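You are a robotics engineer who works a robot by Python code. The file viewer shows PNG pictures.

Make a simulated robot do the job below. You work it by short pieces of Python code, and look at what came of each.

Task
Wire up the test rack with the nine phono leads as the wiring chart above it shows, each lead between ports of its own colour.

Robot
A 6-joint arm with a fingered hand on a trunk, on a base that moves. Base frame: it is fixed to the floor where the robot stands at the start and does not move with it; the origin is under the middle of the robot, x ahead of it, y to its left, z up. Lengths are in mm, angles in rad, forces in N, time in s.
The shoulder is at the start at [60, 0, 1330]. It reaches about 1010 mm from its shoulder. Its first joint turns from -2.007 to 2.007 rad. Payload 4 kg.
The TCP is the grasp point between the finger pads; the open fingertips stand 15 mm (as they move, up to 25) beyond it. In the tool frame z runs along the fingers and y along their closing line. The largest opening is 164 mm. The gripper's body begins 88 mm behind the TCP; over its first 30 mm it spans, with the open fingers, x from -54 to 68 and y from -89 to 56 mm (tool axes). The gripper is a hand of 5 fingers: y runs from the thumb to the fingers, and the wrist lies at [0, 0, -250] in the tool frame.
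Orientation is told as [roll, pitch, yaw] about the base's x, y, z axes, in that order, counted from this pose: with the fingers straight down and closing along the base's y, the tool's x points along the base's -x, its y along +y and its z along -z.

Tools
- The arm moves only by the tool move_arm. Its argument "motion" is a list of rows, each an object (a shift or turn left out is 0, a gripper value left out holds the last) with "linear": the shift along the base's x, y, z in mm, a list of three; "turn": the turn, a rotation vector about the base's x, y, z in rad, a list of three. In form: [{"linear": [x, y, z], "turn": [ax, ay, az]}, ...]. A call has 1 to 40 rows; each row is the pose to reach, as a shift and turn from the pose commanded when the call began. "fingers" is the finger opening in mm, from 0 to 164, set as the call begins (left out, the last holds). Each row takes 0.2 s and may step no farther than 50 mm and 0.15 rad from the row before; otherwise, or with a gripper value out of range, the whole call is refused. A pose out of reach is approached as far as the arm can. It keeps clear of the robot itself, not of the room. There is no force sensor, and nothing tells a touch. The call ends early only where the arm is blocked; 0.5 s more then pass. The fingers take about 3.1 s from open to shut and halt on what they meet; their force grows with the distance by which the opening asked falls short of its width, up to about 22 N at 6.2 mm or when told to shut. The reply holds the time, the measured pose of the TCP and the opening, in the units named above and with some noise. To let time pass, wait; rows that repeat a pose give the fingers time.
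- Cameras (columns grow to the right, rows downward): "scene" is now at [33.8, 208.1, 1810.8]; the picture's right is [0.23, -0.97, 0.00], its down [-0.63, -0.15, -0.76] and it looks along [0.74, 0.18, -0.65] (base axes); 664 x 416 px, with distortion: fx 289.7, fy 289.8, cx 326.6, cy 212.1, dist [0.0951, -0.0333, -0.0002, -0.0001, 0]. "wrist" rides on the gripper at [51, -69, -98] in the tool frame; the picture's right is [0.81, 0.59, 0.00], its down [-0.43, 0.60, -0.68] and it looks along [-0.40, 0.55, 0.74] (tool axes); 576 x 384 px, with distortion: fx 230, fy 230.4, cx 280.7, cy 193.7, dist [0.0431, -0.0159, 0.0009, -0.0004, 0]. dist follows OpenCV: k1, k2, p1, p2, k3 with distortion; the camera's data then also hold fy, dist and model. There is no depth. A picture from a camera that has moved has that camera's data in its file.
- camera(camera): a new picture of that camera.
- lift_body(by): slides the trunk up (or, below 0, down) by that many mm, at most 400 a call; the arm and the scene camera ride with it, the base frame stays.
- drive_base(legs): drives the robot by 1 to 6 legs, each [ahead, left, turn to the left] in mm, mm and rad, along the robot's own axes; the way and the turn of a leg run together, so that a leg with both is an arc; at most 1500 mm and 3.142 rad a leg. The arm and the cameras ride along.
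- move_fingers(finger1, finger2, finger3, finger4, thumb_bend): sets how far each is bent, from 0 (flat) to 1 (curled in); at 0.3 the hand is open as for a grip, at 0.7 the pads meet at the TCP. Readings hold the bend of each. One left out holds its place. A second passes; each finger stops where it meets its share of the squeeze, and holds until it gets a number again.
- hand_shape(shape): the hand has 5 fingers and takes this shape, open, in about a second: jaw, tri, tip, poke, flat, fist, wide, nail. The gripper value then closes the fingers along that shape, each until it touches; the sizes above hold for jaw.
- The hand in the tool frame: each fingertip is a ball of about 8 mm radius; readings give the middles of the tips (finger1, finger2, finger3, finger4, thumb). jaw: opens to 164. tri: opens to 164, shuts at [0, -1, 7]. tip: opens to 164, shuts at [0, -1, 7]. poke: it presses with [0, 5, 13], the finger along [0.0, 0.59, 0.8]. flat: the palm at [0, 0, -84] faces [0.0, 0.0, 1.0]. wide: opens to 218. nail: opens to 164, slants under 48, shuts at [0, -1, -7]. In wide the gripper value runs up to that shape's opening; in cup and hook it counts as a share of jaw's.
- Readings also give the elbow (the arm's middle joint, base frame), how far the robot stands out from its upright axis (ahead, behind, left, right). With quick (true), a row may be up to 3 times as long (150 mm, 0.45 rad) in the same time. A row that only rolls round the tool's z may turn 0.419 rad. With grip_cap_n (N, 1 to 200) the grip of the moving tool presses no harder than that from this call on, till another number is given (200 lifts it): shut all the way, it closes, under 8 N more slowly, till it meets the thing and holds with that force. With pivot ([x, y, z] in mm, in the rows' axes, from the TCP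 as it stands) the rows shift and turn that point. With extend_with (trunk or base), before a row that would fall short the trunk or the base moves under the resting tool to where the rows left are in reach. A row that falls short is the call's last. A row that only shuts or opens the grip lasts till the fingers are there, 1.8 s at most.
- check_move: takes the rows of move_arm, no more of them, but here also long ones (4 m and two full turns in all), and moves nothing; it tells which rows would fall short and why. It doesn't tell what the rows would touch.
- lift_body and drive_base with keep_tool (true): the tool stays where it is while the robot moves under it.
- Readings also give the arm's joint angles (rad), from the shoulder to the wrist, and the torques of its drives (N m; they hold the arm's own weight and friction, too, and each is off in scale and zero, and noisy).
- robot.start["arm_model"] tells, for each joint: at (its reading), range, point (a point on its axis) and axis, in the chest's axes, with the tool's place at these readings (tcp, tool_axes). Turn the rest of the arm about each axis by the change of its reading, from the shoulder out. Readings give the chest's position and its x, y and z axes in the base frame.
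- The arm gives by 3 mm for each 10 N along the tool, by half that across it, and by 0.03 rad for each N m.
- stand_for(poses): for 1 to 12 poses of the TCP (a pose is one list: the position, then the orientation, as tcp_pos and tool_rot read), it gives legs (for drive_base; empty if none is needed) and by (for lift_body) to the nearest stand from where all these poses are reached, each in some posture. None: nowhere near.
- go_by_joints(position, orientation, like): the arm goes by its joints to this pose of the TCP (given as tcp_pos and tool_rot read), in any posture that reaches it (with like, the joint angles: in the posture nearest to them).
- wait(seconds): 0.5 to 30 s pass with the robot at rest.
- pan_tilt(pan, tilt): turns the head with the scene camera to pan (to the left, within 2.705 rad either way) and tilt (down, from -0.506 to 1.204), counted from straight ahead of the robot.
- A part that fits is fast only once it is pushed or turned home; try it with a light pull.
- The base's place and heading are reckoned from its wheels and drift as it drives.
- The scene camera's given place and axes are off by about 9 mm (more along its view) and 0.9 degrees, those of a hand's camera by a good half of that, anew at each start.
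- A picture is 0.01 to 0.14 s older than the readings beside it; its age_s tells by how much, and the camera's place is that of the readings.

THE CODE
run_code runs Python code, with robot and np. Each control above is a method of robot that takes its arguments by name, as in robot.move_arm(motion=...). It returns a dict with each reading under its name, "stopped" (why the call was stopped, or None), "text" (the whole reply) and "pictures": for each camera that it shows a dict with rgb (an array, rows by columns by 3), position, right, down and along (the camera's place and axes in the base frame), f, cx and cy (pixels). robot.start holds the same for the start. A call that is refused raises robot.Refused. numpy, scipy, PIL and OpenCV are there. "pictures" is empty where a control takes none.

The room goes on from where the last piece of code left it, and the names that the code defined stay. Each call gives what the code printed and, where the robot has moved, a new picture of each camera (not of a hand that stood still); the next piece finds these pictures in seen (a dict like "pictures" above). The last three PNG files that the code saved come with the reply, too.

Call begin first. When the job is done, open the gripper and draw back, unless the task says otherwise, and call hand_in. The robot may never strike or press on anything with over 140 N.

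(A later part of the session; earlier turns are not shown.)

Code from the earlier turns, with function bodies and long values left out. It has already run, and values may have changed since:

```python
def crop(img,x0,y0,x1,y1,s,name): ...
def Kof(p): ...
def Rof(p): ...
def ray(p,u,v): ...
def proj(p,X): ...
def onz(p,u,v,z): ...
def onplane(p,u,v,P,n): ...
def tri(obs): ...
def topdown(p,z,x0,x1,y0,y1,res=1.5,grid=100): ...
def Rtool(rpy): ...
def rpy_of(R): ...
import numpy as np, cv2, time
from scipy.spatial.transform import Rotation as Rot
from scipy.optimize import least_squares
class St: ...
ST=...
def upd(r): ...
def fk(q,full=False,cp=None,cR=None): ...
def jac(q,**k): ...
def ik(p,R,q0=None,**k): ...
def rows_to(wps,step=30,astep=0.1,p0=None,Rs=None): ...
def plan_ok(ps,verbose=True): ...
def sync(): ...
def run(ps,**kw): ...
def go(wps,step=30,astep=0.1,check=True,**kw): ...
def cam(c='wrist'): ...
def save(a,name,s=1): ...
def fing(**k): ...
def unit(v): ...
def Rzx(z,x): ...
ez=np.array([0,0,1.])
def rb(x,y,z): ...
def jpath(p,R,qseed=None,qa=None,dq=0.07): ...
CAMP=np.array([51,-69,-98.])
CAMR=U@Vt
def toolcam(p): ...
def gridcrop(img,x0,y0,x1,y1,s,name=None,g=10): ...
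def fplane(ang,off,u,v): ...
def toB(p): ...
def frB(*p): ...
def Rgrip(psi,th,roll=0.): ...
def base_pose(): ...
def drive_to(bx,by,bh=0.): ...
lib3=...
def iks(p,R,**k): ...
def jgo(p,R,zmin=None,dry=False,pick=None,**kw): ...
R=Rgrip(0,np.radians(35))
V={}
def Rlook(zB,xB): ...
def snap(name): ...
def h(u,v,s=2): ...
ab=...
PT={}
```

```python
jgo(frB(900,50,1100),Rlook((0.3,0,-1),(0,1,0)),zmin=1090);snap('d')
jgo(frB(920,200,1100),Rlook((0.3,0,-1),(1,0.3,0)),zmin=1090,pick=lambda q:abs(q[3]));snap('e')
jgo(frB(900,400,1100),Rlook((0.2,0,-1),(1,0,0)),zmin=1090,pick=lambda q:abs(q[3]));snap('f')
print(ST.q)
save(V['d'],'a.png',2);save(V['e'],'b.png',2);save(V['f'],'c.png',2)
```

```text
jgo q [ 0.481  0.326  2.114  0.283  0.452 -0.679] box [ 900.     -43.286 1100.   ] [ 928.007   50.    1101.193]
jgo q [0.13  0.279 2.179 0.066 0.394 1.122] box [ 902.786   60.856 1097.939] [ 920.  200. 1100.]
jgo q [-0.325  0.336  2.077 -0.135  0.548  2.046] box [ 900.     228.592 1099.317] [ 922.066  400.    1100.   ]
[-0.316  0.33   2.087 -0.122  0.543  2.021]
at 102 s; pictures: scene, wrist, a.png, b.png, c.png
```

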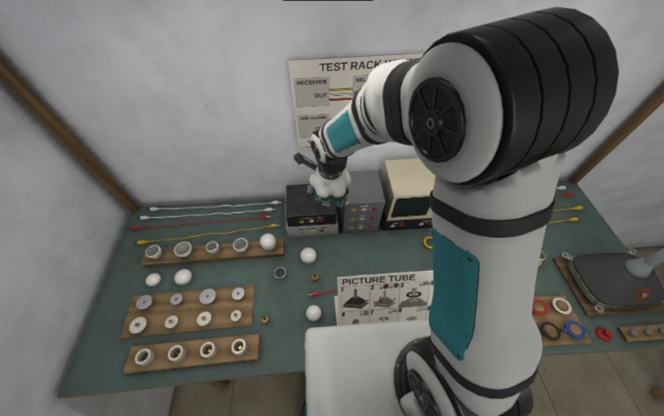

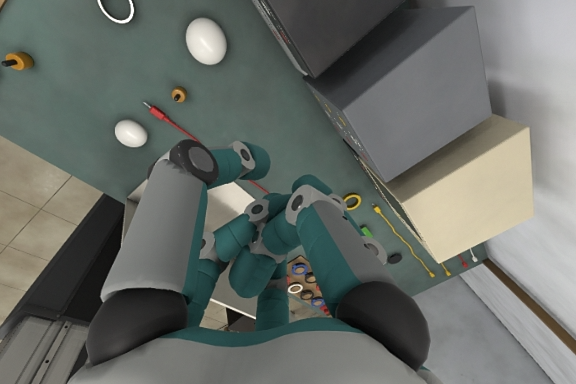

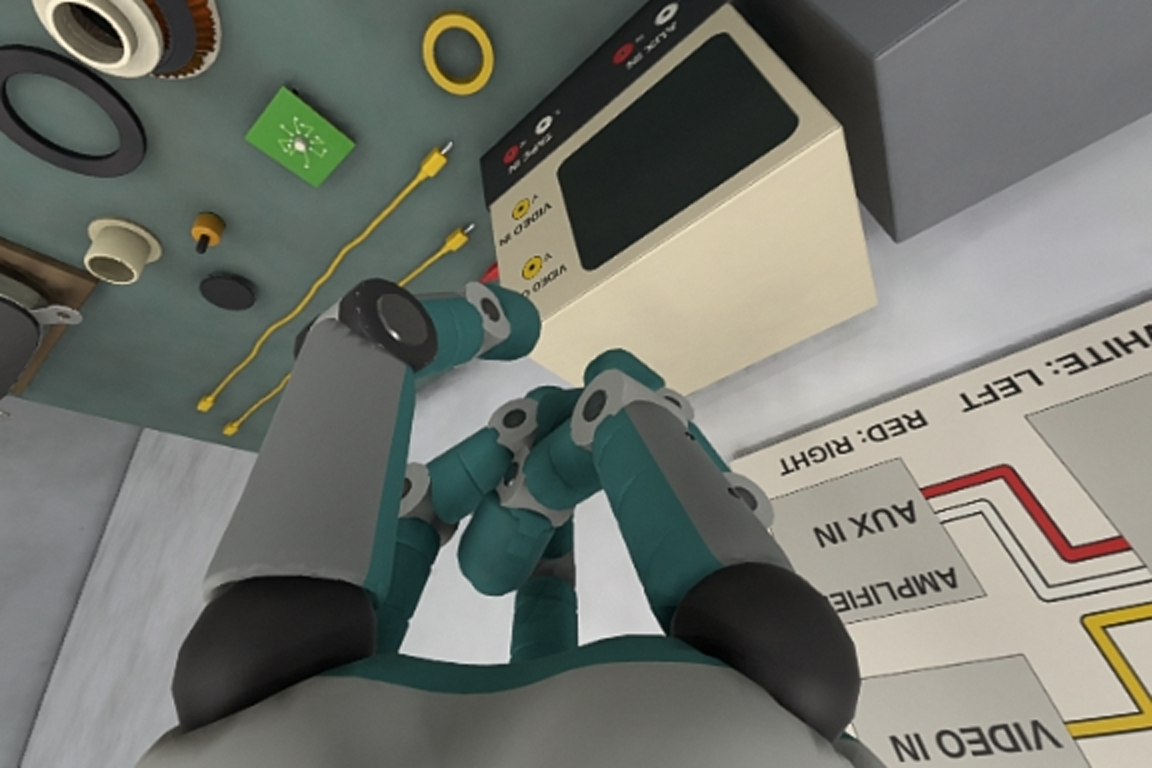

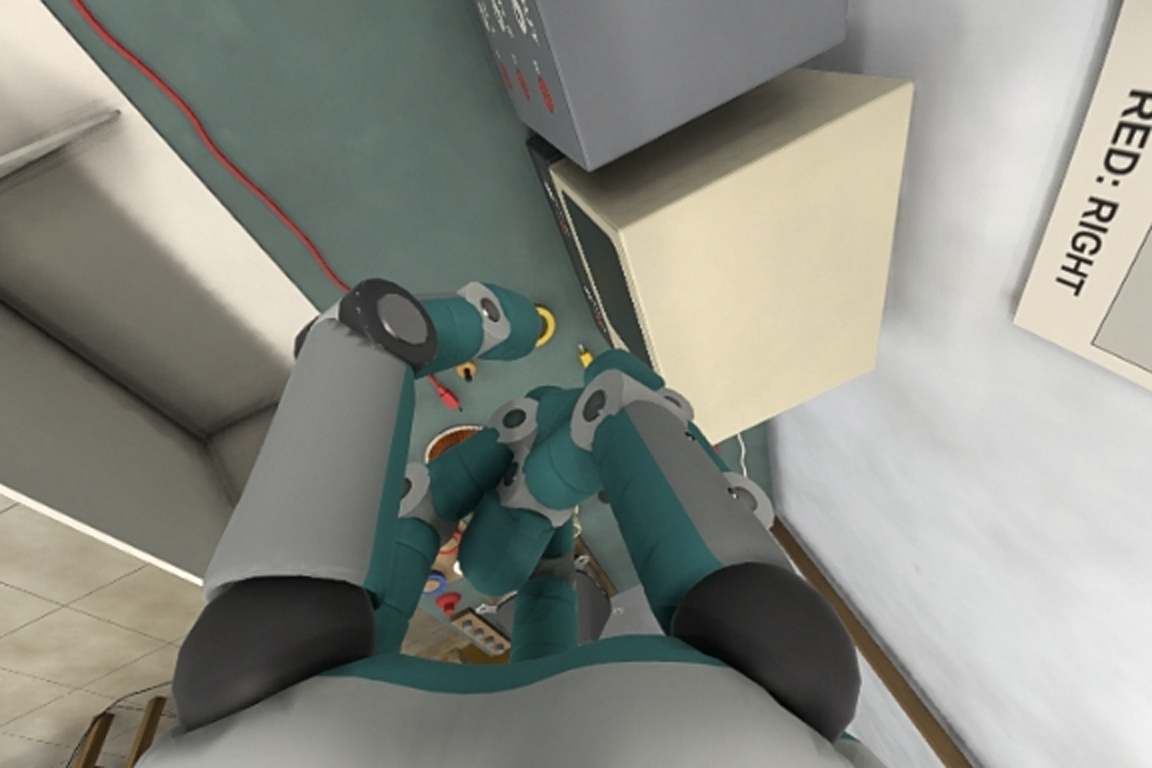

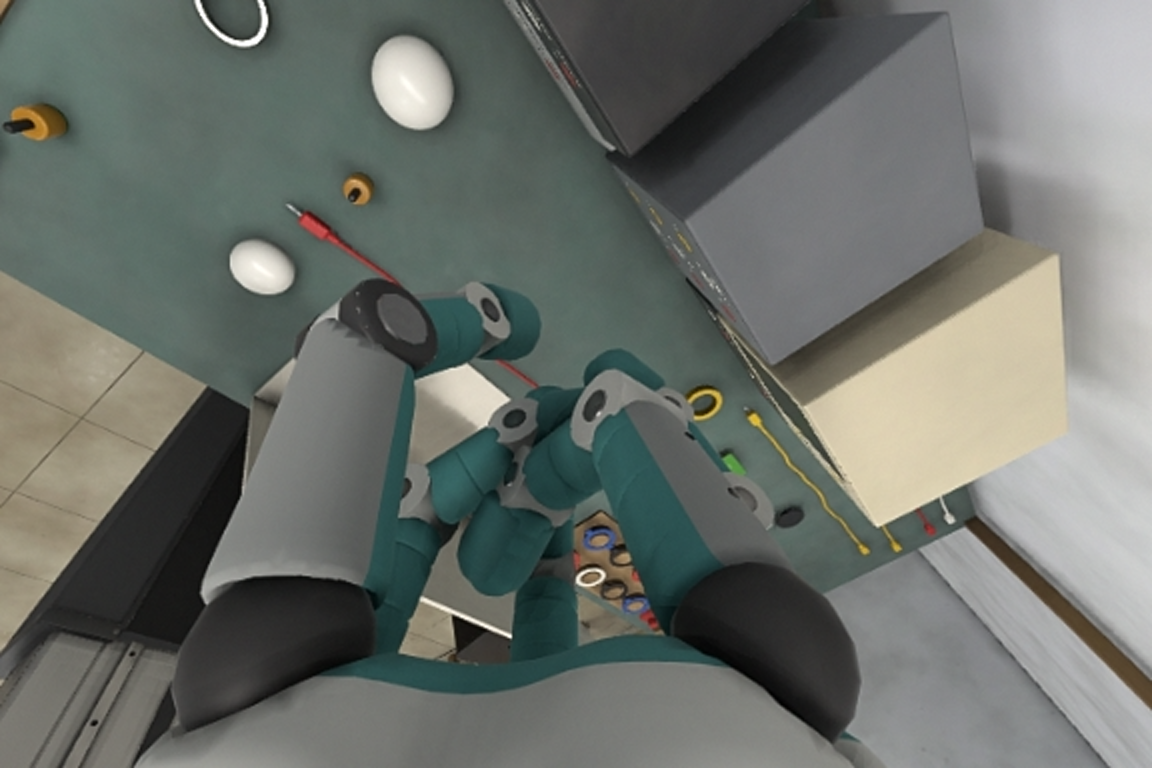

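```python
S4=seen['scene']
for k,uv in [('e',h(100,535)),('f',h(465,616))]:
    print('sign top ray',[toB(onz(V[k],*uv,z)).round() for z in (980,1000,1020,1040)])
print([toB(onz(S4,335,277,z)).round() for z in (980,1000,1020,1040)])
def T2(*obs):
    X,e=tri([(V[k],*h(u,v)) for k,u,v in obs]);return toB(X).round(1),e
print('egg big',T2(('f',412,82),('c',831,432)))
print('egg small',T2(('f',262,267),('c',1030,363)))
print('knob',T2(('f',358,188),('c',904,399)))
print('redplug',T2(('f',314,225),('c',957,379)))
print('yring',T2(('b',371,40),('c',635,147),('d',458,53)))
print('knob2',T2(('c',731,73),('e',467,371)))
print('ypin',T2(('b',326,104),('c',559,124),('d',451,142)))
print('green',T2(('d',300,143),('f',733,463)))
print('monTL',T2(('a',149,285),('b',601,294),('d',842,127),('e',619,233),('f',803,409)))
print('monTLback',T2(('d',877,305),('e',914,81),('f',1059,254)))
print('selTR',T2(('a',223,258),('b',639,264),('d',876,57),('e',589,170),('f',773,362)))
print('chart',T2(('a',98,541),('d',731,459),('e',1014,321)))
print('egg cup',toB(onz(V['a'],*h(892,70),800)))
print('signback',toB(onz(V['c'],*h(957,337),755)))
```

```text
sign top ray [array([653., 137., 980.]), array([ 677.,  150., 1000.]), array([ 701.,  163., 1020.]), array([ 724.,  176., 1040.])]
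sign top ray [array([649., 170., 980.]), array([ 674.,  196., 1000.]), array([ 699.,  223., 1020.]), array([ 724.,  249., 1040.])]
[array([713., 372., 980.]), array([ 705.,  373., 1000.]), array([ 696.,  374., 1020.]), array([ 688.,  375., 1040.])]
egg big (array([885.2, 475.4, 764.8]), [7.5, 7.5])
egg small (array([678.8, 456.6, 765.8]), [6.7, 6.7])
knob (array([796.5, 450.3, 767.6]), [8.4, 8.4])
redplug (array([741.4, 452.6, 760.7]), [7.9, 7.9])
yring (array([924.8,   5.6, 770. ]), [0.8, 4.2, 4.0])
knob2 (array([838.8,   2.4, 777. ]), [7.0, 7.0])
ypin (array([967.7, -44.8, 767.9]), [1.8, 4.4, 5.1])
green (array([ 898.1, -164.1,  729.4]), [1.8, 1.8])
monTL (array([984.4, 171.4, 977.8]), [5.9, 6.5, 6.6, 6.4, 9.2])
monTLback (array([1150.3,  175.1,  973.3]), [7.5, 4.1, 3.7])
selTR (array([985.5, 197.3, 948.8]), [5.0, 5.9, 5.5, 6.9, 7.8])
chart (array([1197.2,   31.4, 1028.4]), [3.3, 2.3, 4.4])
egg cup [926.557 627.963 800.   ]
signback [740.129 383.933 755.   ]
at 102 s; pictures: none, as the robot has not moved
```

```python
OBS={k:[('a',*h(*a)),('b',*h(*b))] for k,(a,b) in ab.items()}
def add(k,*obs): OBS.setdefault(k,[]).extend([(v,*h(u,w)) for v,u,w in obs])
add('eggbig',('f',412,82),('c',831,432));add('eggsm',('f',262,267),('c',1030,363));add('knob',('f',358,188),('c',904,399));add('redplug',('f',314,225),('c',957,379))
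add('yring',('b',371,40),('c',635,147),('d',458,53));add('ypin',('b',326,104),('c',559,124),('d',451,142))
add('monTL',('d',842,127),('e',619,233),('f',803,409));add('monTLback',('d',877,305),('e',914,81),('f',1059,254));add('selTR',('d',876,57),('e',589,170),('f',773,362))
add('selTL',('f',686,221));add('chart',('a',98,541),('d',731,459),('e',1014,321))
add('vidY',('c',553,238),('d',521,208));add('vidOut',('b',316,245),('c',544,286),('d',532,267));add('auxR',('d',624,53));add('auxW',('d',666,14));add('tapR',('d',511,154),('c',561,196));add('tapW',('d',544,125),('c',585,230))
add('ampBR',('b',348,137),('c',540,150));add('monTR',('b',235,295),('f',878,526));add('monTRback',('e',877,369),('f',1068,434))
def corr(p,d):
    q=dict(p);R=Rof(p);q['position']=np.array(p['position'])+R@d[:3];Rn=R@Rot.from_rotvec(d[3:6]).as_matrix()
    q['right'],q['down'],q['along']=Rn.T;return q
def BA(OBS,d0=np.zeros(6),loss='soft_l1'):
    keys=[k for k in OBS if len(OBS[k])>=2]
    X0=[tri([(corr(V[v],d0),u,w) for v,u,w in OBS[k]])[0] for k in keys]
    byv={}
    for i,k in enumerate(keys):
        for v,u,w in OBS[k]: byv.setdefault(v,[]).append((i,u,w))
    byv={v:np.array(a) for v,a in byv.items()}
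    def res(x,split=False):
        d=x[:6]*np.array([1,1,1,1e-3,1e-3,1e-3]);X=x[6:].reshape(-1,3);out={}
        for v,a in byv.items(): out[v]=(proj(corr(V[v],d),X[a[:,0].astype(int)])-a[:,1:])
        if split:return out
        return np.concatenate([o.ravel() for o in out.values()]+[x[:3]/30,x[3:6]/50])
    s=least_squares(res,np.r_[d0*np.array([1,1,1,1e3,1e3,1e3]),np.ravel(X0)],loss=loss,f_scale=0.5)
    o=res(s.x,True)
    print({v:(len(e),round(float(np.sqrt((e**2).mean())),2)) for v,e in o.items()})
    return s.x[:6]*np.array([1,1,1,1e-3,1e-3,1e-3]),dict(zip(keys,s.x[6:].reshape(-1,3)))
DC,PT=BA(OBS);print(DC[:3],DC[3:]*1e3)
for k,X in PT.items():print(k,toB(X).round(1))
```

```text
{'a': (29, 0.47), 'b': (33, 0.34), 'd': (12, 0.59), 'c': (11, 0.38), 'f': (10, 0.67), 'e': (5, 0.6)}
[  6.589   3.477 -16.368] [-4.366  0.356 -3.238]
outR [980.8 236.1 923.3]
outW [979.3 272.  923.1]
outY [978.4 308.5 922.5]
in2R [980.7 236.  863. ]
in2W [979.7 272.  861.7]
in2Y [977.9 308.3 863.1]
in1R [980.3 235.8 803.1]
in1W [978.6 271.6 802.4]
in1Y [977.6 308.9 801.8]
recR [974.2 425.1 868. ]
recW [972.8 461.9 867.4]
recY [971.4 497.5 867.6]
disR [973.8 425.1 796. ]
disW [971.4 461.  797. ]
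disY [970.6 497.7 796.6]
auxR [984.8 111.4 800.8]
auxW [983.4 146.8 799.9]
tapR [989.3  -1.5 800. ]
tapW [987.8  35.1 800.7]
vidY [991.2  -1.2 871.1]
selTL [977.4 340.1 963.9]
selTR [983.5 203.3 961.9]
monTL [983.2 177.1 991.2]
ampBL [983.6 179.9 763. ]
selBL [976.1 340.2 765.7]
disBL [968.7 564.4 763. ]
strip [953.  582.1 761.1]
recTback [1115.3  555.7  906.5]
eggbig [882.  478.2 774.4]
eggsm [671.2 458.2 773. ]
knob [791.3 452.4 775.9]
redplug [735.1 454.4 768.3]
yring [919.2   9.  771.8]
ypin [964.  -42.8 769.2]
monTLback [1151.7  183.1  989.5]
chart [1192.9   40.4 1045.1]
vidOut [989.4  -1.  940.1]
ampBR [991.2 -34.9 765.6]
monTR [993.9 -30.8 987.4]
monTRback [1157.6  -22.   991. ]
at 102 s; pictures: none, as the robot has not moved
```

```python
hd=0.403
BX=np.array([np.cos(hd),np.sin(hd),0]);BY=np.array([-np.sin(hd),np.cos(hd),0]);RB=np.array([BX,BY,ez]).T
for k in ['selTL','selTR','monTL','monTR','monTLback','disBL','recTback','strip','eggbig','eggsm','knob','redplug','yring','chart','ypin']:print(k,toB(PT[k]).round(1))
lib4=r'''
BOX={'table':((520,-800,700),(1200,1200,763)),'sign':((610,-95,700),(722,360,1030)),'sign0':((530,-95,700),(610,360,900)),
'left':((989,325,700),(1160,530,908)),'sel':((989,163,700),(1160,305,964)),'mon':((989,-73,700),(1160,143,992)),'wall':((1192,-900,0),(1300,1300,2500)),
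'cups':((900,540,700),(980,1080,850)),'egg':((872,410,700),(928,478,812)),'eggsm':((662,400,700),(715,465,805)),'knob':((795,408,700),(822,436,806)),'lamp':((690,-900,1800),(790,1300,1860)),
'yoke':((740,-230,700),(840,-120,860)),'knob2':((825,-42,700),(853,-12,806)),'tube':((600,-760,700),(950,-400,1080))}
OFF=np.zeros(3)
HS=[((0,0,-108),58),((0,0,-160),45),((0,0,-205),45),((0,0,-250),58),((55,-74,-104),28),((36,-49,-128),18),
((0,-50,-42),12),((26,35,-36),10),((-26,35,-36),10),((28,-9,-37),10),((-31,-10,-36),10),((0,-34,-18),9),((17,23,-12),9),((-17,23,-12),9),((0,0,5),12)]
HC=np.array([c for c,_ in HS],float);HR=np.array([r for _,r in HS],float)
def clear(p,R,q=None,skip=(),**k):
    C=p+HC@R.T;r=HR;names=list(range(len(HR)))
    if q is not None:
        pts=fk(q,True,**k)[2];e,w=pts[2],pts[4]
        s=np.linspace(0.1,1,8)[:,None];C=np.vstack([C,w+(e-w)*s]);r=np.r_[r,np.linspace(50,80,8)];names+=['arm']*8
    C=toB(C)-OFF;best=(1e9,None,None)
    for n,(lo,hi) in BOX.items():
        if n in skip:continue
        d=np.linalg.norm(np.maximum(0,np.maximum(np.array(lo)-C,C-np.array(hi))),axis=1)-r
        i=d.argmin()
        if d[i]<best[0]:best=(round(float(d[i]),1),n,names[i])
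    return best
def pathinfo(ps,skip=(),q=None,**k):
    q=ST.q.copy() if q is None else q;worst=0;mj=0;best=(1e9,)
    for p,R in ps:
        qn,e=ik(p,R,q,**k);mj=max(mj,np.abs(qn-q).max());q=qn;worst=max(worst,e)
        c=clear(p,R,q,skip,**k)
        if c[0]<best[0]:best=c
    return dict(err=round(worst,1),step=round(float(mj),2),clr=best,q=q)
def move(p,R=None,minclr=15,skip=(),step=30,astep=0.1,mode='auto',pick=None,quiet=False,**kw):
    """straight if fine, else by joints; refuses if the model says too near"""
    p=np.array(p,float);R=ST.cmdR if R is None else R
    if mode!='joint':
        ps=rows_to([(p,R)],step,astep);inf=pathinfo(ps,skip)
    if mode=='joint' or (mode=='auto' and (inf['err']>1 or inf['step']>0.45)):
        sols=iks(p,R)
        if not sols: raise RuntimeError('unreachable')
        qb=min(sols,key=pick or (lambda q:np.abs(q-ST.q)@np.array([1,1,1,1.5,1,1])))
        ps,qb=jpath(p,R,qb);qs=[ST.q+(qb-ST.q)*(i+1)/len(ps) for i in range(len(ps))]
        inf=dict(err=0,step=0,clr=min((clear(a,b,q,skip) for (a,b),q in zip(ps,qs)),key=lambda c:c[0]),q=qb,joint=True)
    if inf['clr'][0]<minclr or inf['err']>1 or inf['step']>0.6: raise RuntimeError('refused %s'%inf)
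    if not quiet:print('move',toB(p).round(1),inf)
    ok=run(ps,**kw)
    if np.abs(ST.q-inf['q']).max()>0.15: print('  ended at q',ST.q,ST.p-ST.cmdp)
    return ok
def Rroll(th,roll,psi=0.):
    return Rgrip(psi,np.radians(th))@Rot.from_rotvec([0,0,np.radians(roll)]).as_matrix()
'''
exec(lib4)
move(frB(890,300,1050),Rroll(38,0),pick=lambda q:abs(q[3]))
move(frB(900,230,900),Rroll(38,0));snap('g')
move(frB(900,230,900),Rroll(38,-70));snap('h')
move(frB(900,230,900),Rroll(38,-140));snap('i')
for k,n in zip('ghi','abc'):save(V[k],n+'.png',2)
```

```text
selTL [989.6 302.7 963.9]
selTR [990.5 165.8 961.9]
monTL [989.2 139.6 991.2]
monTR [992.1 -68.6 987.4]
monTLback [1157.8  139.2  989.5]
disBL [989.5 527.2 763. ]
recTback [1135.6  513.   906.5]
strip [974.4 545.5 761.1]
eggbig [899.6 444.4 774.4]
eggsm [688.1 432.4 773. ]
knob [807.9 422.  775.9]
redplug [751.8 426.2 768.3]
yring [918.9 -25.9 771.8]
chart [1193.5   -5.  1045.1]
ypin [961.7 -79.4 769.2]
move [ 890.  300. 1050.] {'err': 0, 'step': 0, 'clr': (88.1, 'sign', 0), 'q': array([-0.248,  0.329,  2.511,  0.427, -0.378,  1.372]), 'joint': True}
Traceback (most recent call last):
  File "code26", line 54, in <module>
    move(frB(900,230,900),Rroll(38,0));snap('g')
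    ~~~~^^^^^^^^^^^^^^^^^^^^^^^^^^^^^^
RuntimeError: refused {'err': 0.0, 'step': 0.1, 'clr': (13.2, 'sign', 3), 'q': array([-0.025,  0.855,  2.338,  0.026, -0.714,  1.574])}
at 104 s; pictures: scene, wrist
```

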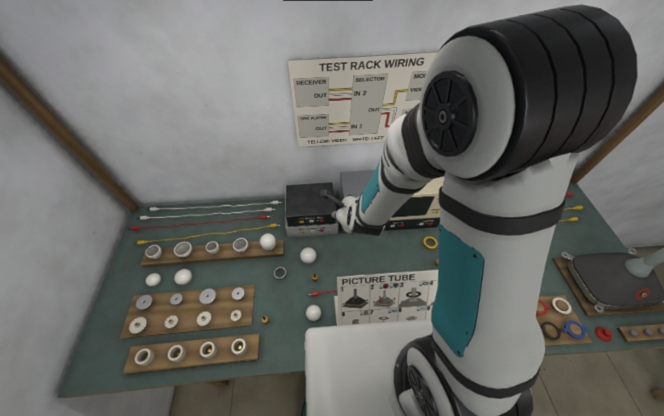

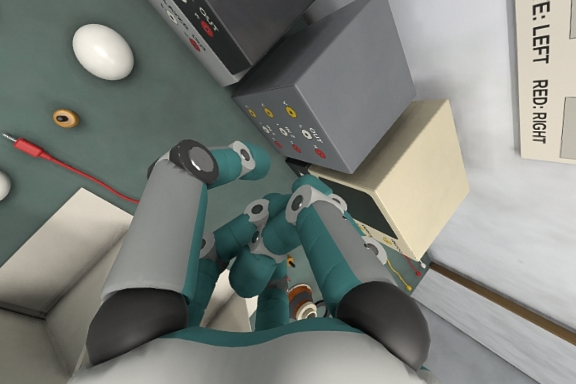

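```python
snap('g0')
move(frB(920,230,920),Rroll(35,0));snap('g')
move(frB(920,230,920),Rroll(35,-70));snap('h')
move(frB(920,230,920),Rroll(35,-140));snap('i')
for k,n in zip('ghi','abc'):save(V[k],n+'.png',2)
```

```text
move [920. 230. 920.] {'err': 0.0, 'step': 0.1, 'clr': (51.4, 'sign', 3), 'q': array([-0.022,  0.774,  2.3  ,  0.027, -0.544,  1.569])}
move [920. 230. 920.] {'err': 0.1, 'step': 0.1, 'clr': (43.5, 'sel', 12), 'q': array([-0.02 ,  0.775,  2.305,  0.024, -0.549,  0.348])}
move [920. 230. 920.] {'err': 0.0, 'step': 0.09, 'clr': (34.9, 'sign', 4), 'q': array([-0.019,  0.774,  2.305,  0.024, -0.549, -0.874])}
at 114 s; pictures: scene, wrist, a.png, b.png, c.png
```

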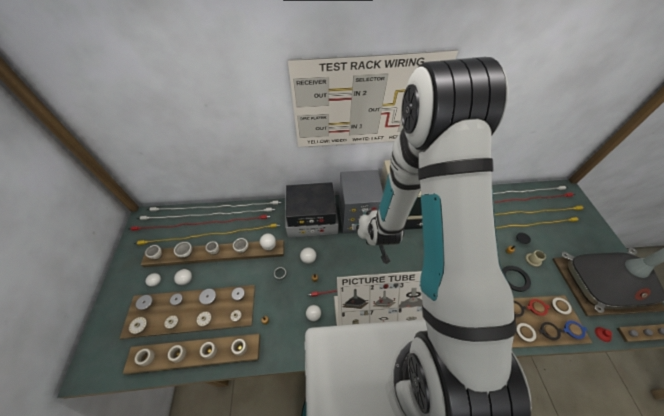

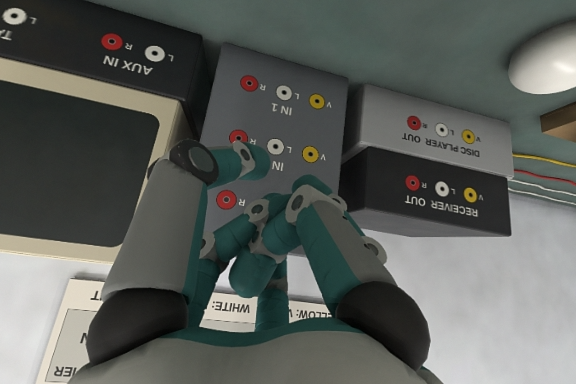

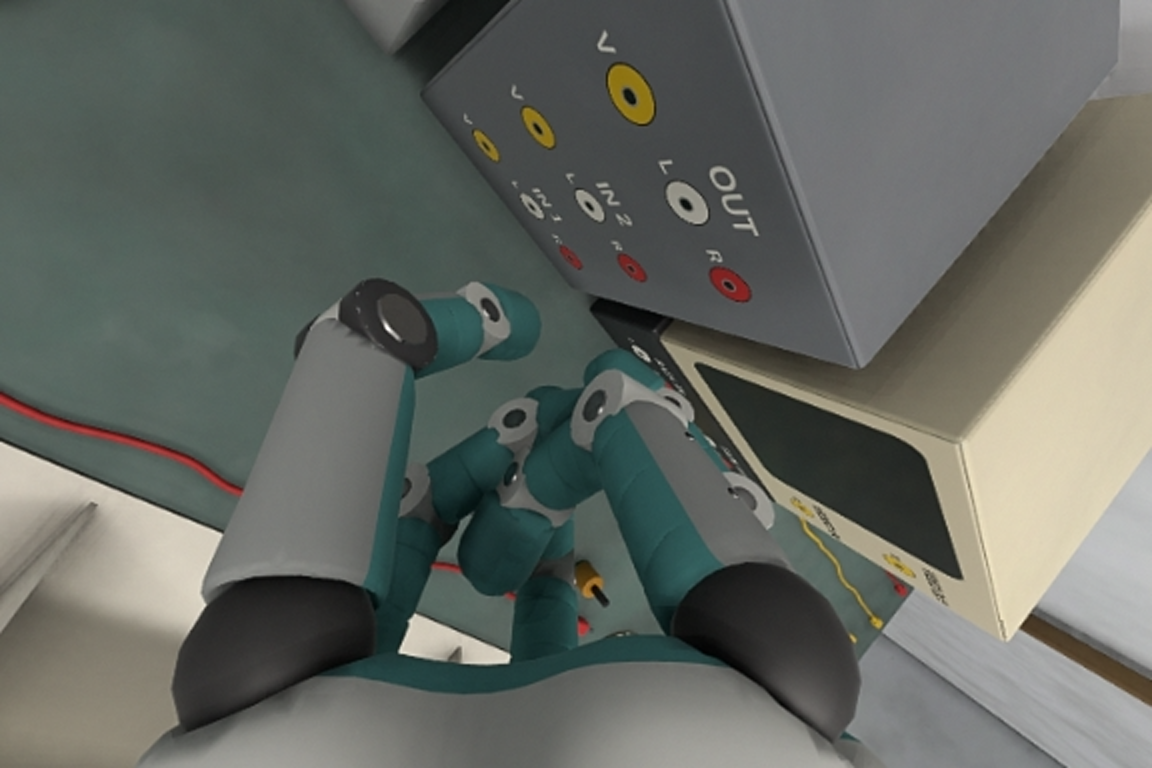

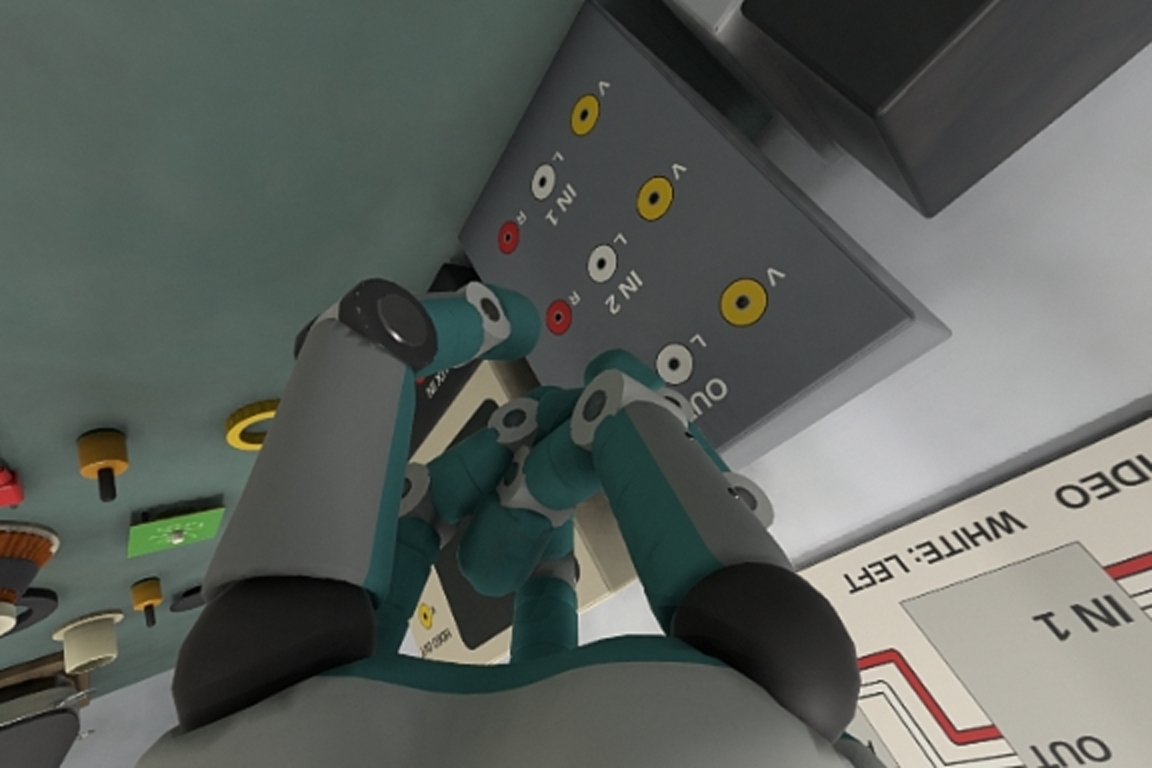

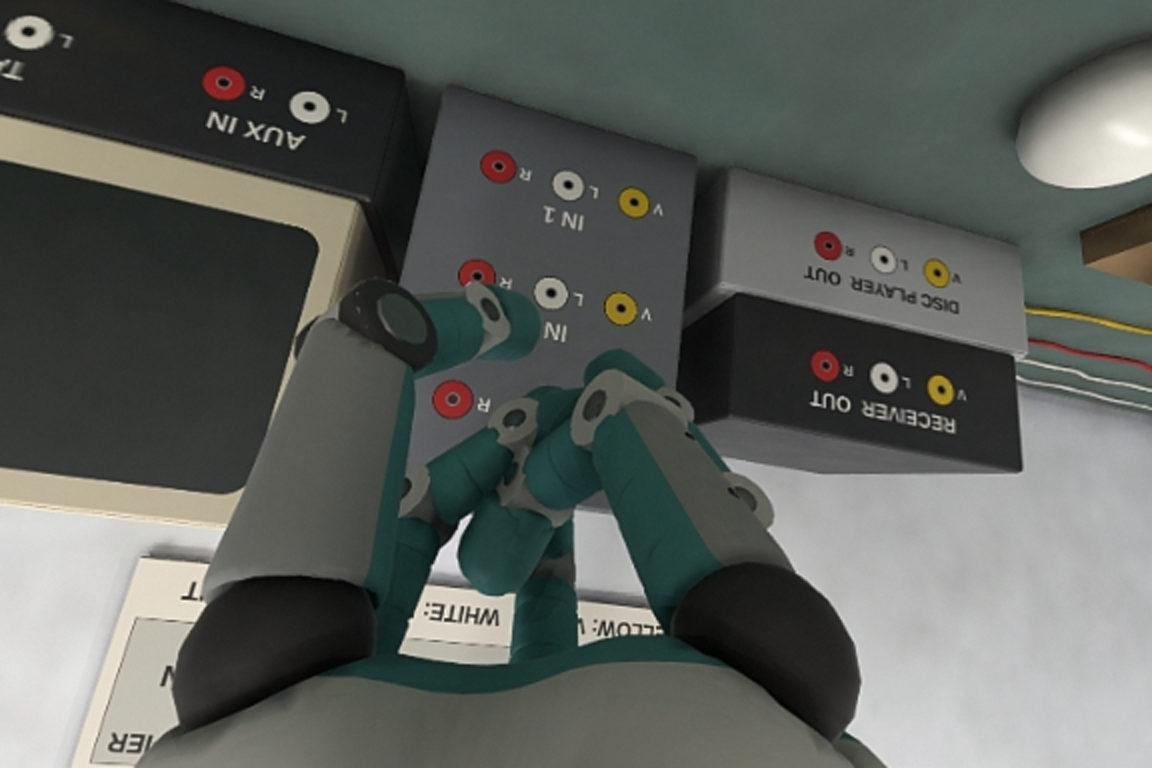

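```python
move(frB(925,200,930),Rroll(30,-200),quiet=True);snap('j')
move(frB(925,30,930),Rroll(30,-160),quiet=True);snap('k')
move(frB(925,30,900),Rroll(30,-80),quiet=True);snap('l')
move(frB(935,0,880),Rroll(30,0),quiet=True);snap('m')
move(frB(940,200,850),Rroll(30,0),quiet=True);snap('n')
move(frB(930,380,890),Rroll(30,0),quiet=True);snap('o')
move(frB(920,420,900),Rroll(35,-70),quiet=True);snap('p')
move(frB(920,420,920),Rroll(35,-160),quiet=True);snap('q')
PORTS=[k for k in PT if k[:3] in('out','in1','in2','rec','dis','aux','tap','vid') and k not in('recTback','disBL')]
print(PORTS)
def patch(p,X,half=20,res=0.25,e1=None,e2=None):
    e1=-BY if e1 is None else e1;e2=-ez if e2 is None else e2
    g=np.arange(-half,half+1e-6,res);A,Bq=np.meshgrid(g,g)
    P=X+A.reshape(-1,1)*e1+Bq.reshape(-1,1)*e2
    uv=proj(p,P).reshape(A.shape+(2,)).astype(np.float32)
    return cv2.remap(np.ascontiguousarray(p['rgb']),uv[...,0],uv[...,1],cv2.INTER_CUBIC)
save(np.hstack([patch(corr(V[v],DC),PT[k],20,0.125) for v,k in [('i','in1R'),('i','auxW'),('h','outY'),('g','outY')]]),'a.png')
```

```text
['outR', 'outW', 'outY', 'in2R', 'in2W', 'in2Y', 'in1R', 'in1W', 'in1Y', 'recR', 'recW', 'recY', 'disR', 'disW', 'disY', 'auxR', 'auxW', 'tapR', 'tapW', 'vidY', 'vidOut']
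at 140 s; pictures: scene, wrist, a.png
```

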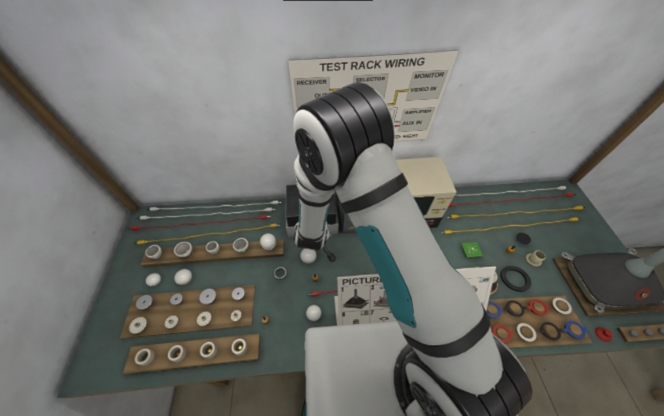

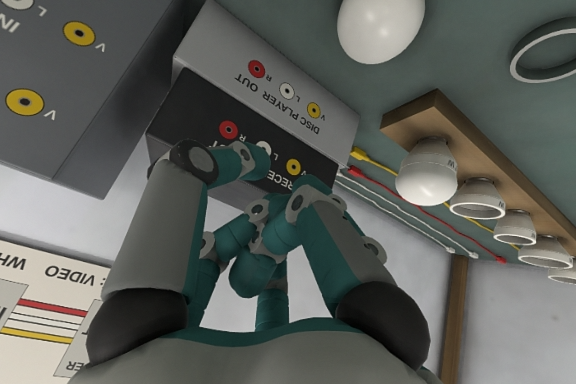

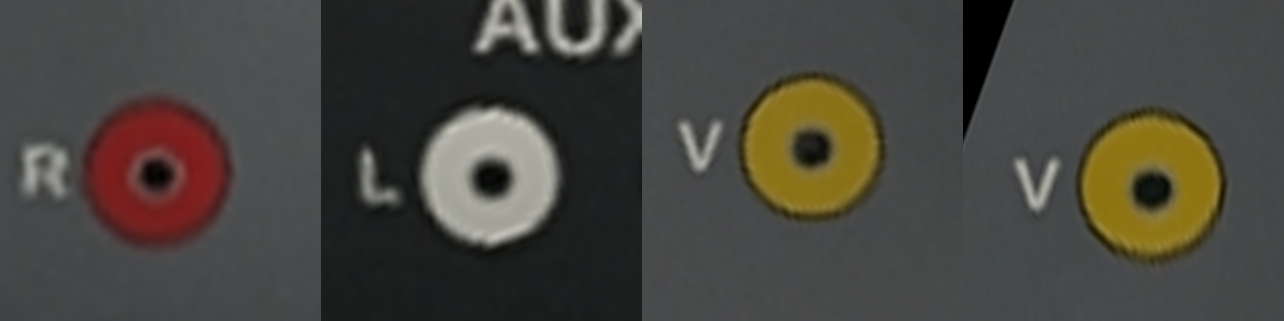

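```python
lib5=r'''
def colof(k): return 'Y' if k=='vidOut' else k[-1]
def feat(im,c):
    f=im.astype(np.float32);r,g,b=f[...,0],f[...,1],f[...,2]
    if c=='R':return r-(g+b)/2
    if c=='Y':return (r+g)/2-b
    return np.minimum(np.minimum(r,g),b)
def disc_t(c,res=0.25):
    g=np.arange(-11,11+1e-6,res);rr=np.hypot(*np.meshgrid(g,g));ri=2.4 if c=='W' else 3.1
    t=((rr<8.7)&(rr>ri)).astype(np.float32);return cv2.GaussianBlur(t,(0,0),0.7/res),(rr<=11).astype(np.float32)
def subpix(m):
    _,s,_,(x,y)=cv2.minMaxLoc(m)
    if not(0<x<m.shape[1]-1 and 0<y<m.shape[0]-1):return None,None,-1
    dx=.5*(m[y,x-1]-m[y,x+1])/(m[y,x-1]-2*m[y,x]+m[y,x+1]-1e-9);dy=.5*(m[y-1,x]-m[y+1,x])/(m[y-1,x]-2*m[y,x]+m[y+1,x]-1e-9)
    return x+dx,y+dy,s
def find_port(p,X,c,rng=8):
    """p: corrected camera"""
    uv=proj(p,X)[0];d=X-p['position']
    if d@p['along']<20 or not(10<uv[0]<p['rgb'].shape[1]-10 and 10<uv[1]<p['rgb'].shape[0]-10) or unit(d)@BX<0.18:return None
    im=patch(p,X,11+rng,0.25);t,mk=disc_t(c);f=feat(im,c)
    m=np.nan_to_num(cv2.matchTemplate(f,t,cv2.TM_CCOEFF_NORMED,mask=mk),nan=-1,posinf=-1,neginf=-1)
    x,y,s=subpix(m)
    if s<0.5:return None
    Y=X-(x*.25-rng)*BY-(y*.25-rng)*ez
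    return proj(p,Y)[0],s,Y
'''
exec(lib5)
def detect_all(views,DC,PT,thr=0.85,rng=8):
    O={}
    for v in views:
        p=corr(V[v],DC);ln=[]
        for k in PORTS:
            r=find_port(p,PT[k],colof(k),rng)
            if r and r[1]>(thr-0.1 if k[-1]=='W' else thr): O.setdefault(k,[]).append((v,*r[0]));ln.append('%s %.2f'%(k,r[1]))
        print(v,ln)
    return O
O=detect_all(list(V),DC,PT)
DC2,P2=BA(O,DC);print(DC2[:3],DC2[3:]*1e3)
for k,X in P2.items():print(k,toB(X).round(1),len(O[k]))
```

```text
a ['outW 0.91', 'outY 0.86', 'in2W 0.92', 'in1W 0.89', 'recW 0.97', 'auxW 0.90', 'tapW 0.87']
b ['outR 0.87', 'outW 0.92', 'outY 0.87', 'in2W 0.91', 'in1W 0.91', 'recW 0.96', 'auxW 0.93', 'tapW 0.94', 'vidOut 0.88']
c ['auxW 0.78', 'tapW 0.86']
d ['tapW 0.96', 'vidY 0.85', 'vidOut 0.91']
e []
f []
g0 ['outW 0.93', 'in2W 0.91', 'in1W 0.83']
g ['outR 0.96', 'outW 0.90', 'outY 0.99', 'in2R 0.88', 'in2W 0.92', 'in2Y 0.94', 'in1W 0.91', 'auxW 0.90']
h ['outW 0.90', 'outY 0.99', 'in2R 0.96', 'in2W 0.90', 'in2Y 0.98', 'in1R 0.94', 'in1W 0.92', 'in1Y 0.97', 'vidOut 0.85']
i ['outR 0.99', 'in2W 0.90', 'in2Y 0.98', 'in1R 0.98', 'in1W 0.92', 'in1Y 0.97', 'recR 0.97', 'recW 0.99', 'recY 0.96', 'disR 0.96', 'disY 0.95', 'auxR 0.98', 'auxW 0.98', 'tapW 0.98']
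j ['outW 0.92', 'in2R 0.97', 'in2Y 0.93', 'in1R 0.93', 'in1W 0.92', 'in1Y 0.86']
k ['outW 0.93', 'outY 0.91', 'in2R 0.92', 'in2W 0.91', 'in2Y 0.89', 'in1R 0.90', 'in1W 0.91', 'in1Y 0.87', 'recW 0.95', 'auxR 0.95', 'auxW 0.98', 'tapR 0.96', 'tapW 0.98', 'vidY 0.98']
l ['auxR 0.97', 'auxW 0.97', 'tapW 0.98']
m ['tapW 0.95', 'vidY 0.91', 'vidOut 0.97']
n ['outR 0.98', 'outW 0.83', 'in2R 0.95', 'in2W 0.89', 'in1W 0.90', 'in1Y 0.90', 'auxW 0.91']
o ['in1W 0.80', 'recR 0.94', 'recW 0.95', 'disW 0.75']
p ['outR 0.85', 'in1Y 0.88', 'recW 0.98', 'recY 0.98', 'disR 0.95', 'disY 0.97']
q ['outY 0.99', 'in2Y 0.99', 'recR 0.99', 'recY 0.98', 'disR 0.97', 'disY 0.96']
{'a': (7, 0.84), 'b': (9, 0.29), 'g0': (3, 0.36), 'g': (8, 0.89), 'h': (9, 0.2), 'j': (6, 0.55), 'k': (13, 0.28), 'n': (7, 0.74), 'q': (6, 0.47), 'i': (14, 0.19), 'o': (3, 0.33), 'p': (6, 0.2), 'c': (2, 0.25), 'l': (3, 0.41), 'd': (3, 0.75), 'm': (3, 0.19)}
[  3.496  -2.966 -11.73 ] [-11.356   6.551   0.934]
outW [989.5 234.  918.7] 8
outY [989.1 270.3 918.4] 6
in2W [989.5 233.9 858.3] 8
in1W [989.2 234.2 798.7] 10
recW [988.4 422.4 865.8] 6
auxW [989.5 108.9 794.6] 8
tapW [989.8  -2.6 794.2] 8
outR [989.7 197.6 918.9] 5
vidOut [989.7 -39.4 932.8] 4
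vidY [989.6 -38.8 867.8] 3
in2R [989.3 198.2 858.7] 5
in2Y [989.1 270.3 858.7] 6
in1R [989.2 198.3 798.6] 4
in1Y [989.3 270.1 798.6] 6
recR [988.3 386.2 866.1] 3
recY [987.8 458.1 866.2] 3
disR [988.5 386.3 795.2] 3
disY [987.8 458.2 795.6] 3
auxR [989.8  72.8 794.3] 3
at 140 s; pictures: none, as the robot has not moved
```

```python
for v,p in V.items():
    Rt=Rof(p)@CAMR.T;pt=p['position']-Rt@CAMP
    print(v,(p['tcp']-pt).round(1),(Rot.from_matrix(p['Rt']@Rt.T).as_rotvec()*1e3).round(1))
PT.update(P2)
O=detect_all(list(V),DC2,PT,rng=5) if 0 else O
for v in ['g','n','a','j','q']:
    p=corr(V[v],DC2)
    print(v,[(k,(proj(p,P2[k])[0]-o[1:]).round(1).tolist()) for k in P2 for o in O[k] if o[0]==v])
```

```text
a [ 0.7 -0.1  0.2] [ 0.2  0.4 -0.7]
b [-0.5  2.7  0.4] [-0.2  2.5 -3. ]
c [-0.1  0.8 -1.3] [-4.5  1.3  1.1]
d [ 1.6  2.9 -0.6] [0.2 2.4 1.2]
e [ 3.1  0.9 -0.4] [ 2.3 -1.6  1.7]
f [ 1.8  0.8 -1.5] [ 3.9 -1.3  2.1]
g0 [ 1.   1.4 -0.6] [ 2.6 -2.5  1.6]
g [ 3.   0.8 -0.5] [ 1.6 -1.3  3.1]
h [ 1.1  2.2 -0.2] [-0.1  1.2  1.2]
i [ 1.2  2.6 -1.1] [-1.7  3.4 -2.5]
j [ 2.1  0.6 -1.1] [-1.9 -0.8 -1.9]
k [ 1.8  1.6 -0.5] [-1.3  1.6 -1.3]
l [0.8 2.4 0.6] [2.4 1.5 1.5]
m [ 2.5  0.5 -0.7] [ 0.6 -1.8  0.7]
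n [ 1.9  1.8 -0.3] [ 2.  -2.1 -0.8]
o [ 2.2  0.6 -2.1] [ 2.8 -3.1 -0.8]
p [1.6 2.2 0.6] [4.5 1.4 0.5]
q [ 1.   2.3 -0.6] [-0.9  2.5 -3.1]
g [('outW', [1.9, 0.1]), ('outY', [1.2, 0.5]), ('in2W', [1.1, 0.1]), ('in1W', [0.5, 0.2]), ('auxW', [0.6, -0.1]), ('outR', [2.1, 0.2]), ('in2R', [0.8, 0.1]), ('in2Y', [0.8, 0.2])]
n [('outW', [-1.6, -0.1]), ('in2W', [-0.9, -0.1]), ('in1W', [-1.0, -0.0]), ('auxW', [-0.8, -0.3]), ('outR', [-0.8, -0.1]), ('in2R', [-1.2, -0.2]), ('in1Y', [-0.8, -0.0])]
a [('outW', [-1.0, 0.7]), ('outY', [-0.7, 0.2]), ('in2W', [-0.9, 0.4]), ('in1W', [-1.0, 0.1]), ('recW', [-0.4, -0.2]), ('auxW', [-1.6, 0.2]), ('tapW', [-1.7, 0.3])]
j [('outW', [-0.1, -0.6]), ('in1W', [-0.2, -0.9]), ('in2R', [-0.1, -0.7]), ('in2Y', [0.1, -0.5]), ('in1R', [-0.1, -0.9]), ('in1Y', [-0.2, -0.9])]
q [('outY', [0.5, -0.3]), ('in2Y', [0.1, -0.3]), ('recR', [0.8, 0.1]), ('recY', [0.9, 0.1]), ('disR', [0.6, -0.0]), ('disY', [0.6, 0.1])]
at 140 s; pictures: none, as the robot has not moved
```

```python
DC=DC2
move(frB(900,420,1080),Rroll(25,-90),quiet=True)
move(frB(900,0,1080),Rgrip(np.pi/2,np.radians(10)))
move(frB(955,-130,1000),Rgrip(np.pi/2,np.radians(30)))
move(frB(960,-125,840),Rgrip(np.pi/2,np.radians(35)));snap('r')
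move(frB(925,-140,805),Rgrip(np.pi/2,np.radians(35)));snap('s')
for k,n in zip('rs','abc'):save(V[k],n+'.png',2)
```

```text
move [ 900.    0. 1080.] {'err': 0, 'step': 0, 'clr': (81.4, 'mon', 14), 'q': array([ 0.526,  0.553,  1.795,  0.196,  0.892, -0.653]), 'joint': True}
move [ 955. -130. 1000.] {'err': 0.0, 'step': 0.2, 'clr': (42.3, 'mon', 12), 'q': array([ 0.748,  1.178,  0.957,  0.383,  1.392, -0.887])}
Traceback (most recent call last):
  File "code31", line 6, in <module>
    move(frB(960,-125,840),Rgrip(np.pi/2,np.radians(35)));snap('r')
    ~~~~^^^^^^^^^^^^^^^^^^^^^^^^^^^^^^^^^^^^^^^^^^^^^^^^^
RuntimeError: unreachable
at 152 s; pictures: scene, wrist
```

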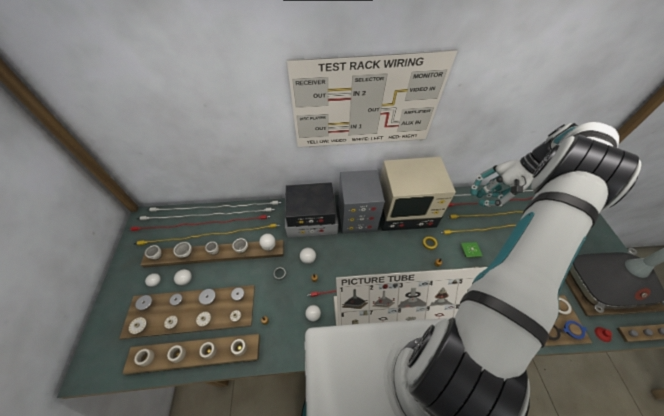

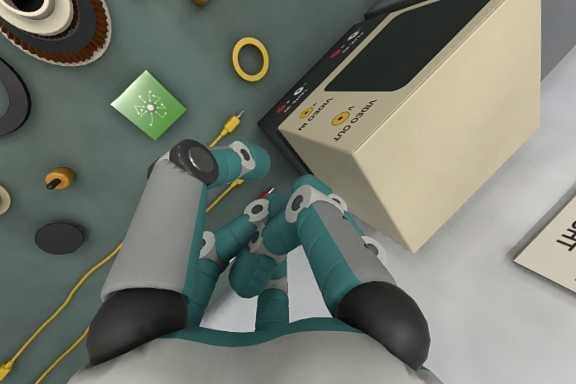

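```python
PB={k:toB(PT[k]) for k in PORTS}
PB['disW']=(PB['disR']+PB['disY'])/2;PB['tapR']=PB['tapW']+[0,-36,0]
for k in PB: print(k,PB[k].round(1),end='; ')
lib6=r'''
try: ORG
except NameError: ORG=np.zeros(3)
def setframe(org,h):
    global ORG,hd,BX,BY,RB
    ORG=np.array(org,float);hd=h
    BX=np.array([np.cos(hd),np.sin(hd),0]);BY=np.array([-np.sin(hd),np.cos(hd),0]);RB=np.array([BX,BY,ez]).T
def toB(p): return (np.array(p,float)-ORG)@RB
def frB(*p): return ORG+RB@np.array(p[0] if len(p)==1 else p,float)
def vB(*p): return RB@np.array(p[0] if len(p)==1 else p,float)
def Rlook(zB,xB): return Rzx(vB(zB),vB(xB))
def wc(p=None):
    return corr(cam() if p is None else p,DC)
USED=set()
def see_ports(p,rng=8,thr=0.85):
    out={}
    for k in PORTS:
        if k in USED:continue
        r=find_port(p,frB(PB[k]),colof(k),rng)
        if r and r[1]>(thr-0.05 if k[-1]=='W' else thr): out[k]=r[0]
    return out
def reloc(pics,rng=14,apply=True,thr=0.85):
    obs=[(p,see_ports(p,rng,thr)) for p in pics];obs=[(p,o) for p,o in obs if o]
    c=np.array([989.,200,850])
    def W(x,P): return (P-c)@Rot.from_rotvec([0,0,x[3]*1e-3]).as_matrix().T@RB.T+frB(c+x[:3])
    def res(x): return np.concatenate([(proj(p,W(x,np.array([PB[k] for k in o])))-np.array(list(o.values()))).ravel() for p,o in obs]+[x[:2]/40,x[2:3]/5,x[3:]/30])
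    s=least_squares(res,np.zeros(4),loss='soft_l1',f_scale=0.5);e=res(s.x)[:-4]
    print('reloc',[list(o) for p,o in obs],'shift',s.x.round(1),'rms %.2f'%np.sqrt((e**2).mean()))
    if apply: setframe(W(s.x,np.zeros((1,3)))[0],hd+s.x[3]*1e-3)
    return s.x
def topB(p,z,x0,x1,y0,y1,res=0.5,grid=50):
    xs=np.arange(x1,x0,-res);ys=np.arange(y1,y0,-res)
    X,Y=np.meshgrid(xs,ys,indexing='ij');P=np.stack([X.ravel(),Y.ravel(),np.full(X.size,z)],1)@RB.T+ORG
    uv=proj(p,P).reshape(X.shape+(2,)).astype(np.float32)
    c=(P-p['position'])@Rof(p);bad=(c[:,2]<5)|(np.hypot(c[:,0],c[:,1])>1.7*c[:,2]);uv[bad.reshape(X.shape)]=-10
    im=cv2.remap(np.ascontiguousarray(p['rgb']),uv[...,0],uv[...,1],cv2.INTER_CUBIC)
    if grid:
        for x in np.arange(np.ceil(x0/grid)*grid,x1,grid):
            r=int(round((x1-x)/res));cv2.line(im,(0,r),(8,r),(0,255,255),1);cv2.putText(im,'%d'%x,(10,r+4),0,.4,(0,255,255),1)
            for y in np.arange(np.ceil(y0/grid)*grid,y1,grid): cv2.circle(im,(int(round((y1-y)/res)),r),1,(0,255,255),-1)
        for y in np.arange(np.ceil(y0/grid)*grid,y1,grid):
            c=int(round((y1-y)/res));cv2.line(im,(c,0),(c,8),(0,255,255),1);cv2.putText(im,'%d'%y,(c-12,20),0,.4,(0,255,255),1)
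    return im
'''
exec(lib6)
move(frB(880,-100,1120),Rgrip(np.pi/2,np.radians(10)))
move(frB(880,200,1120),Rlook((0.25,0,-1),(-0.6,0.8,0)))
drive_to(430,-30,0)
move(frB(900,100,1080),Rlook((0.3,0,-1),(-0.6,0.8,0)))
p1=wc(snap('t'));save(p1,'a.png',2)
reloc([p1],14,False)
```

```text
outR [989.7 197.6 918.9]; outW [989.5 234.  918.7]; outY [989.1 270.3 918.4]; in2R [989.3 198.2 858.7]; in2W [989.5 233.9 858.3]; in2Y [989.1 270.3 858.7]; in1R [989.2 198.3 798.6]; in1W [989.2 234.2 798.7]; in1Y [989.3 270.1 798.6]; recR [988.3 386.2 866.1]; recW [988.4 422.4 865.8]; recY [987.8 458.1 866.2]; disR [988.5 386.3 795.2]; disW [988.1 422.2 795.4]; disY [987.8 458.2 795.6]; auxR [989.8  72.8 794.3]; auxW [989.5 108.9 794.6]; tapR [989.8 -38.6 794.2]; tapW [989.8  -2.6 794.2]; vidY [989.6 -38.8 867.8]; vidOut [989.7 -39.4 932.8]; move [ 880. -100. 1120.] {'err': 0.1, 'step': 0.19, 'clr': (60.9, 'mon', 12), 'q': array([ 0.692,  0.57 ,  1.638,  0.155,  1.049, -0.774])}
move [ 880.  200. 1120.] {'err': 0.0, 'step': 0.09, 'clr': (133.2, 'lamp', 'arm'), 'q': array([ 0.059,  0.146,  2.287,  0.029,  0.464, -0.708])}
base [429.044 -27.354   0.004] None
move [ 900.  100. 1080.] {'err': 0.0, 'step': 0.15, 'clr': (108.8, 'mon', 14), 'q': array([-0.359,  0.207,  2.358, -0.33 ,  0.319,  0.04 ])}
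reloc [['outR', 'outW', 'outY', 'in2R', 'in2W', 'in2Y', 'in1W', 'recR', 'recW', 'auxW', 'tapW', 'vidY', 'vidOut']] shift [0.5 4.3 0.8 1.6] rms 0.20
at 160 s; pictures: scene, wrist, a.png
```

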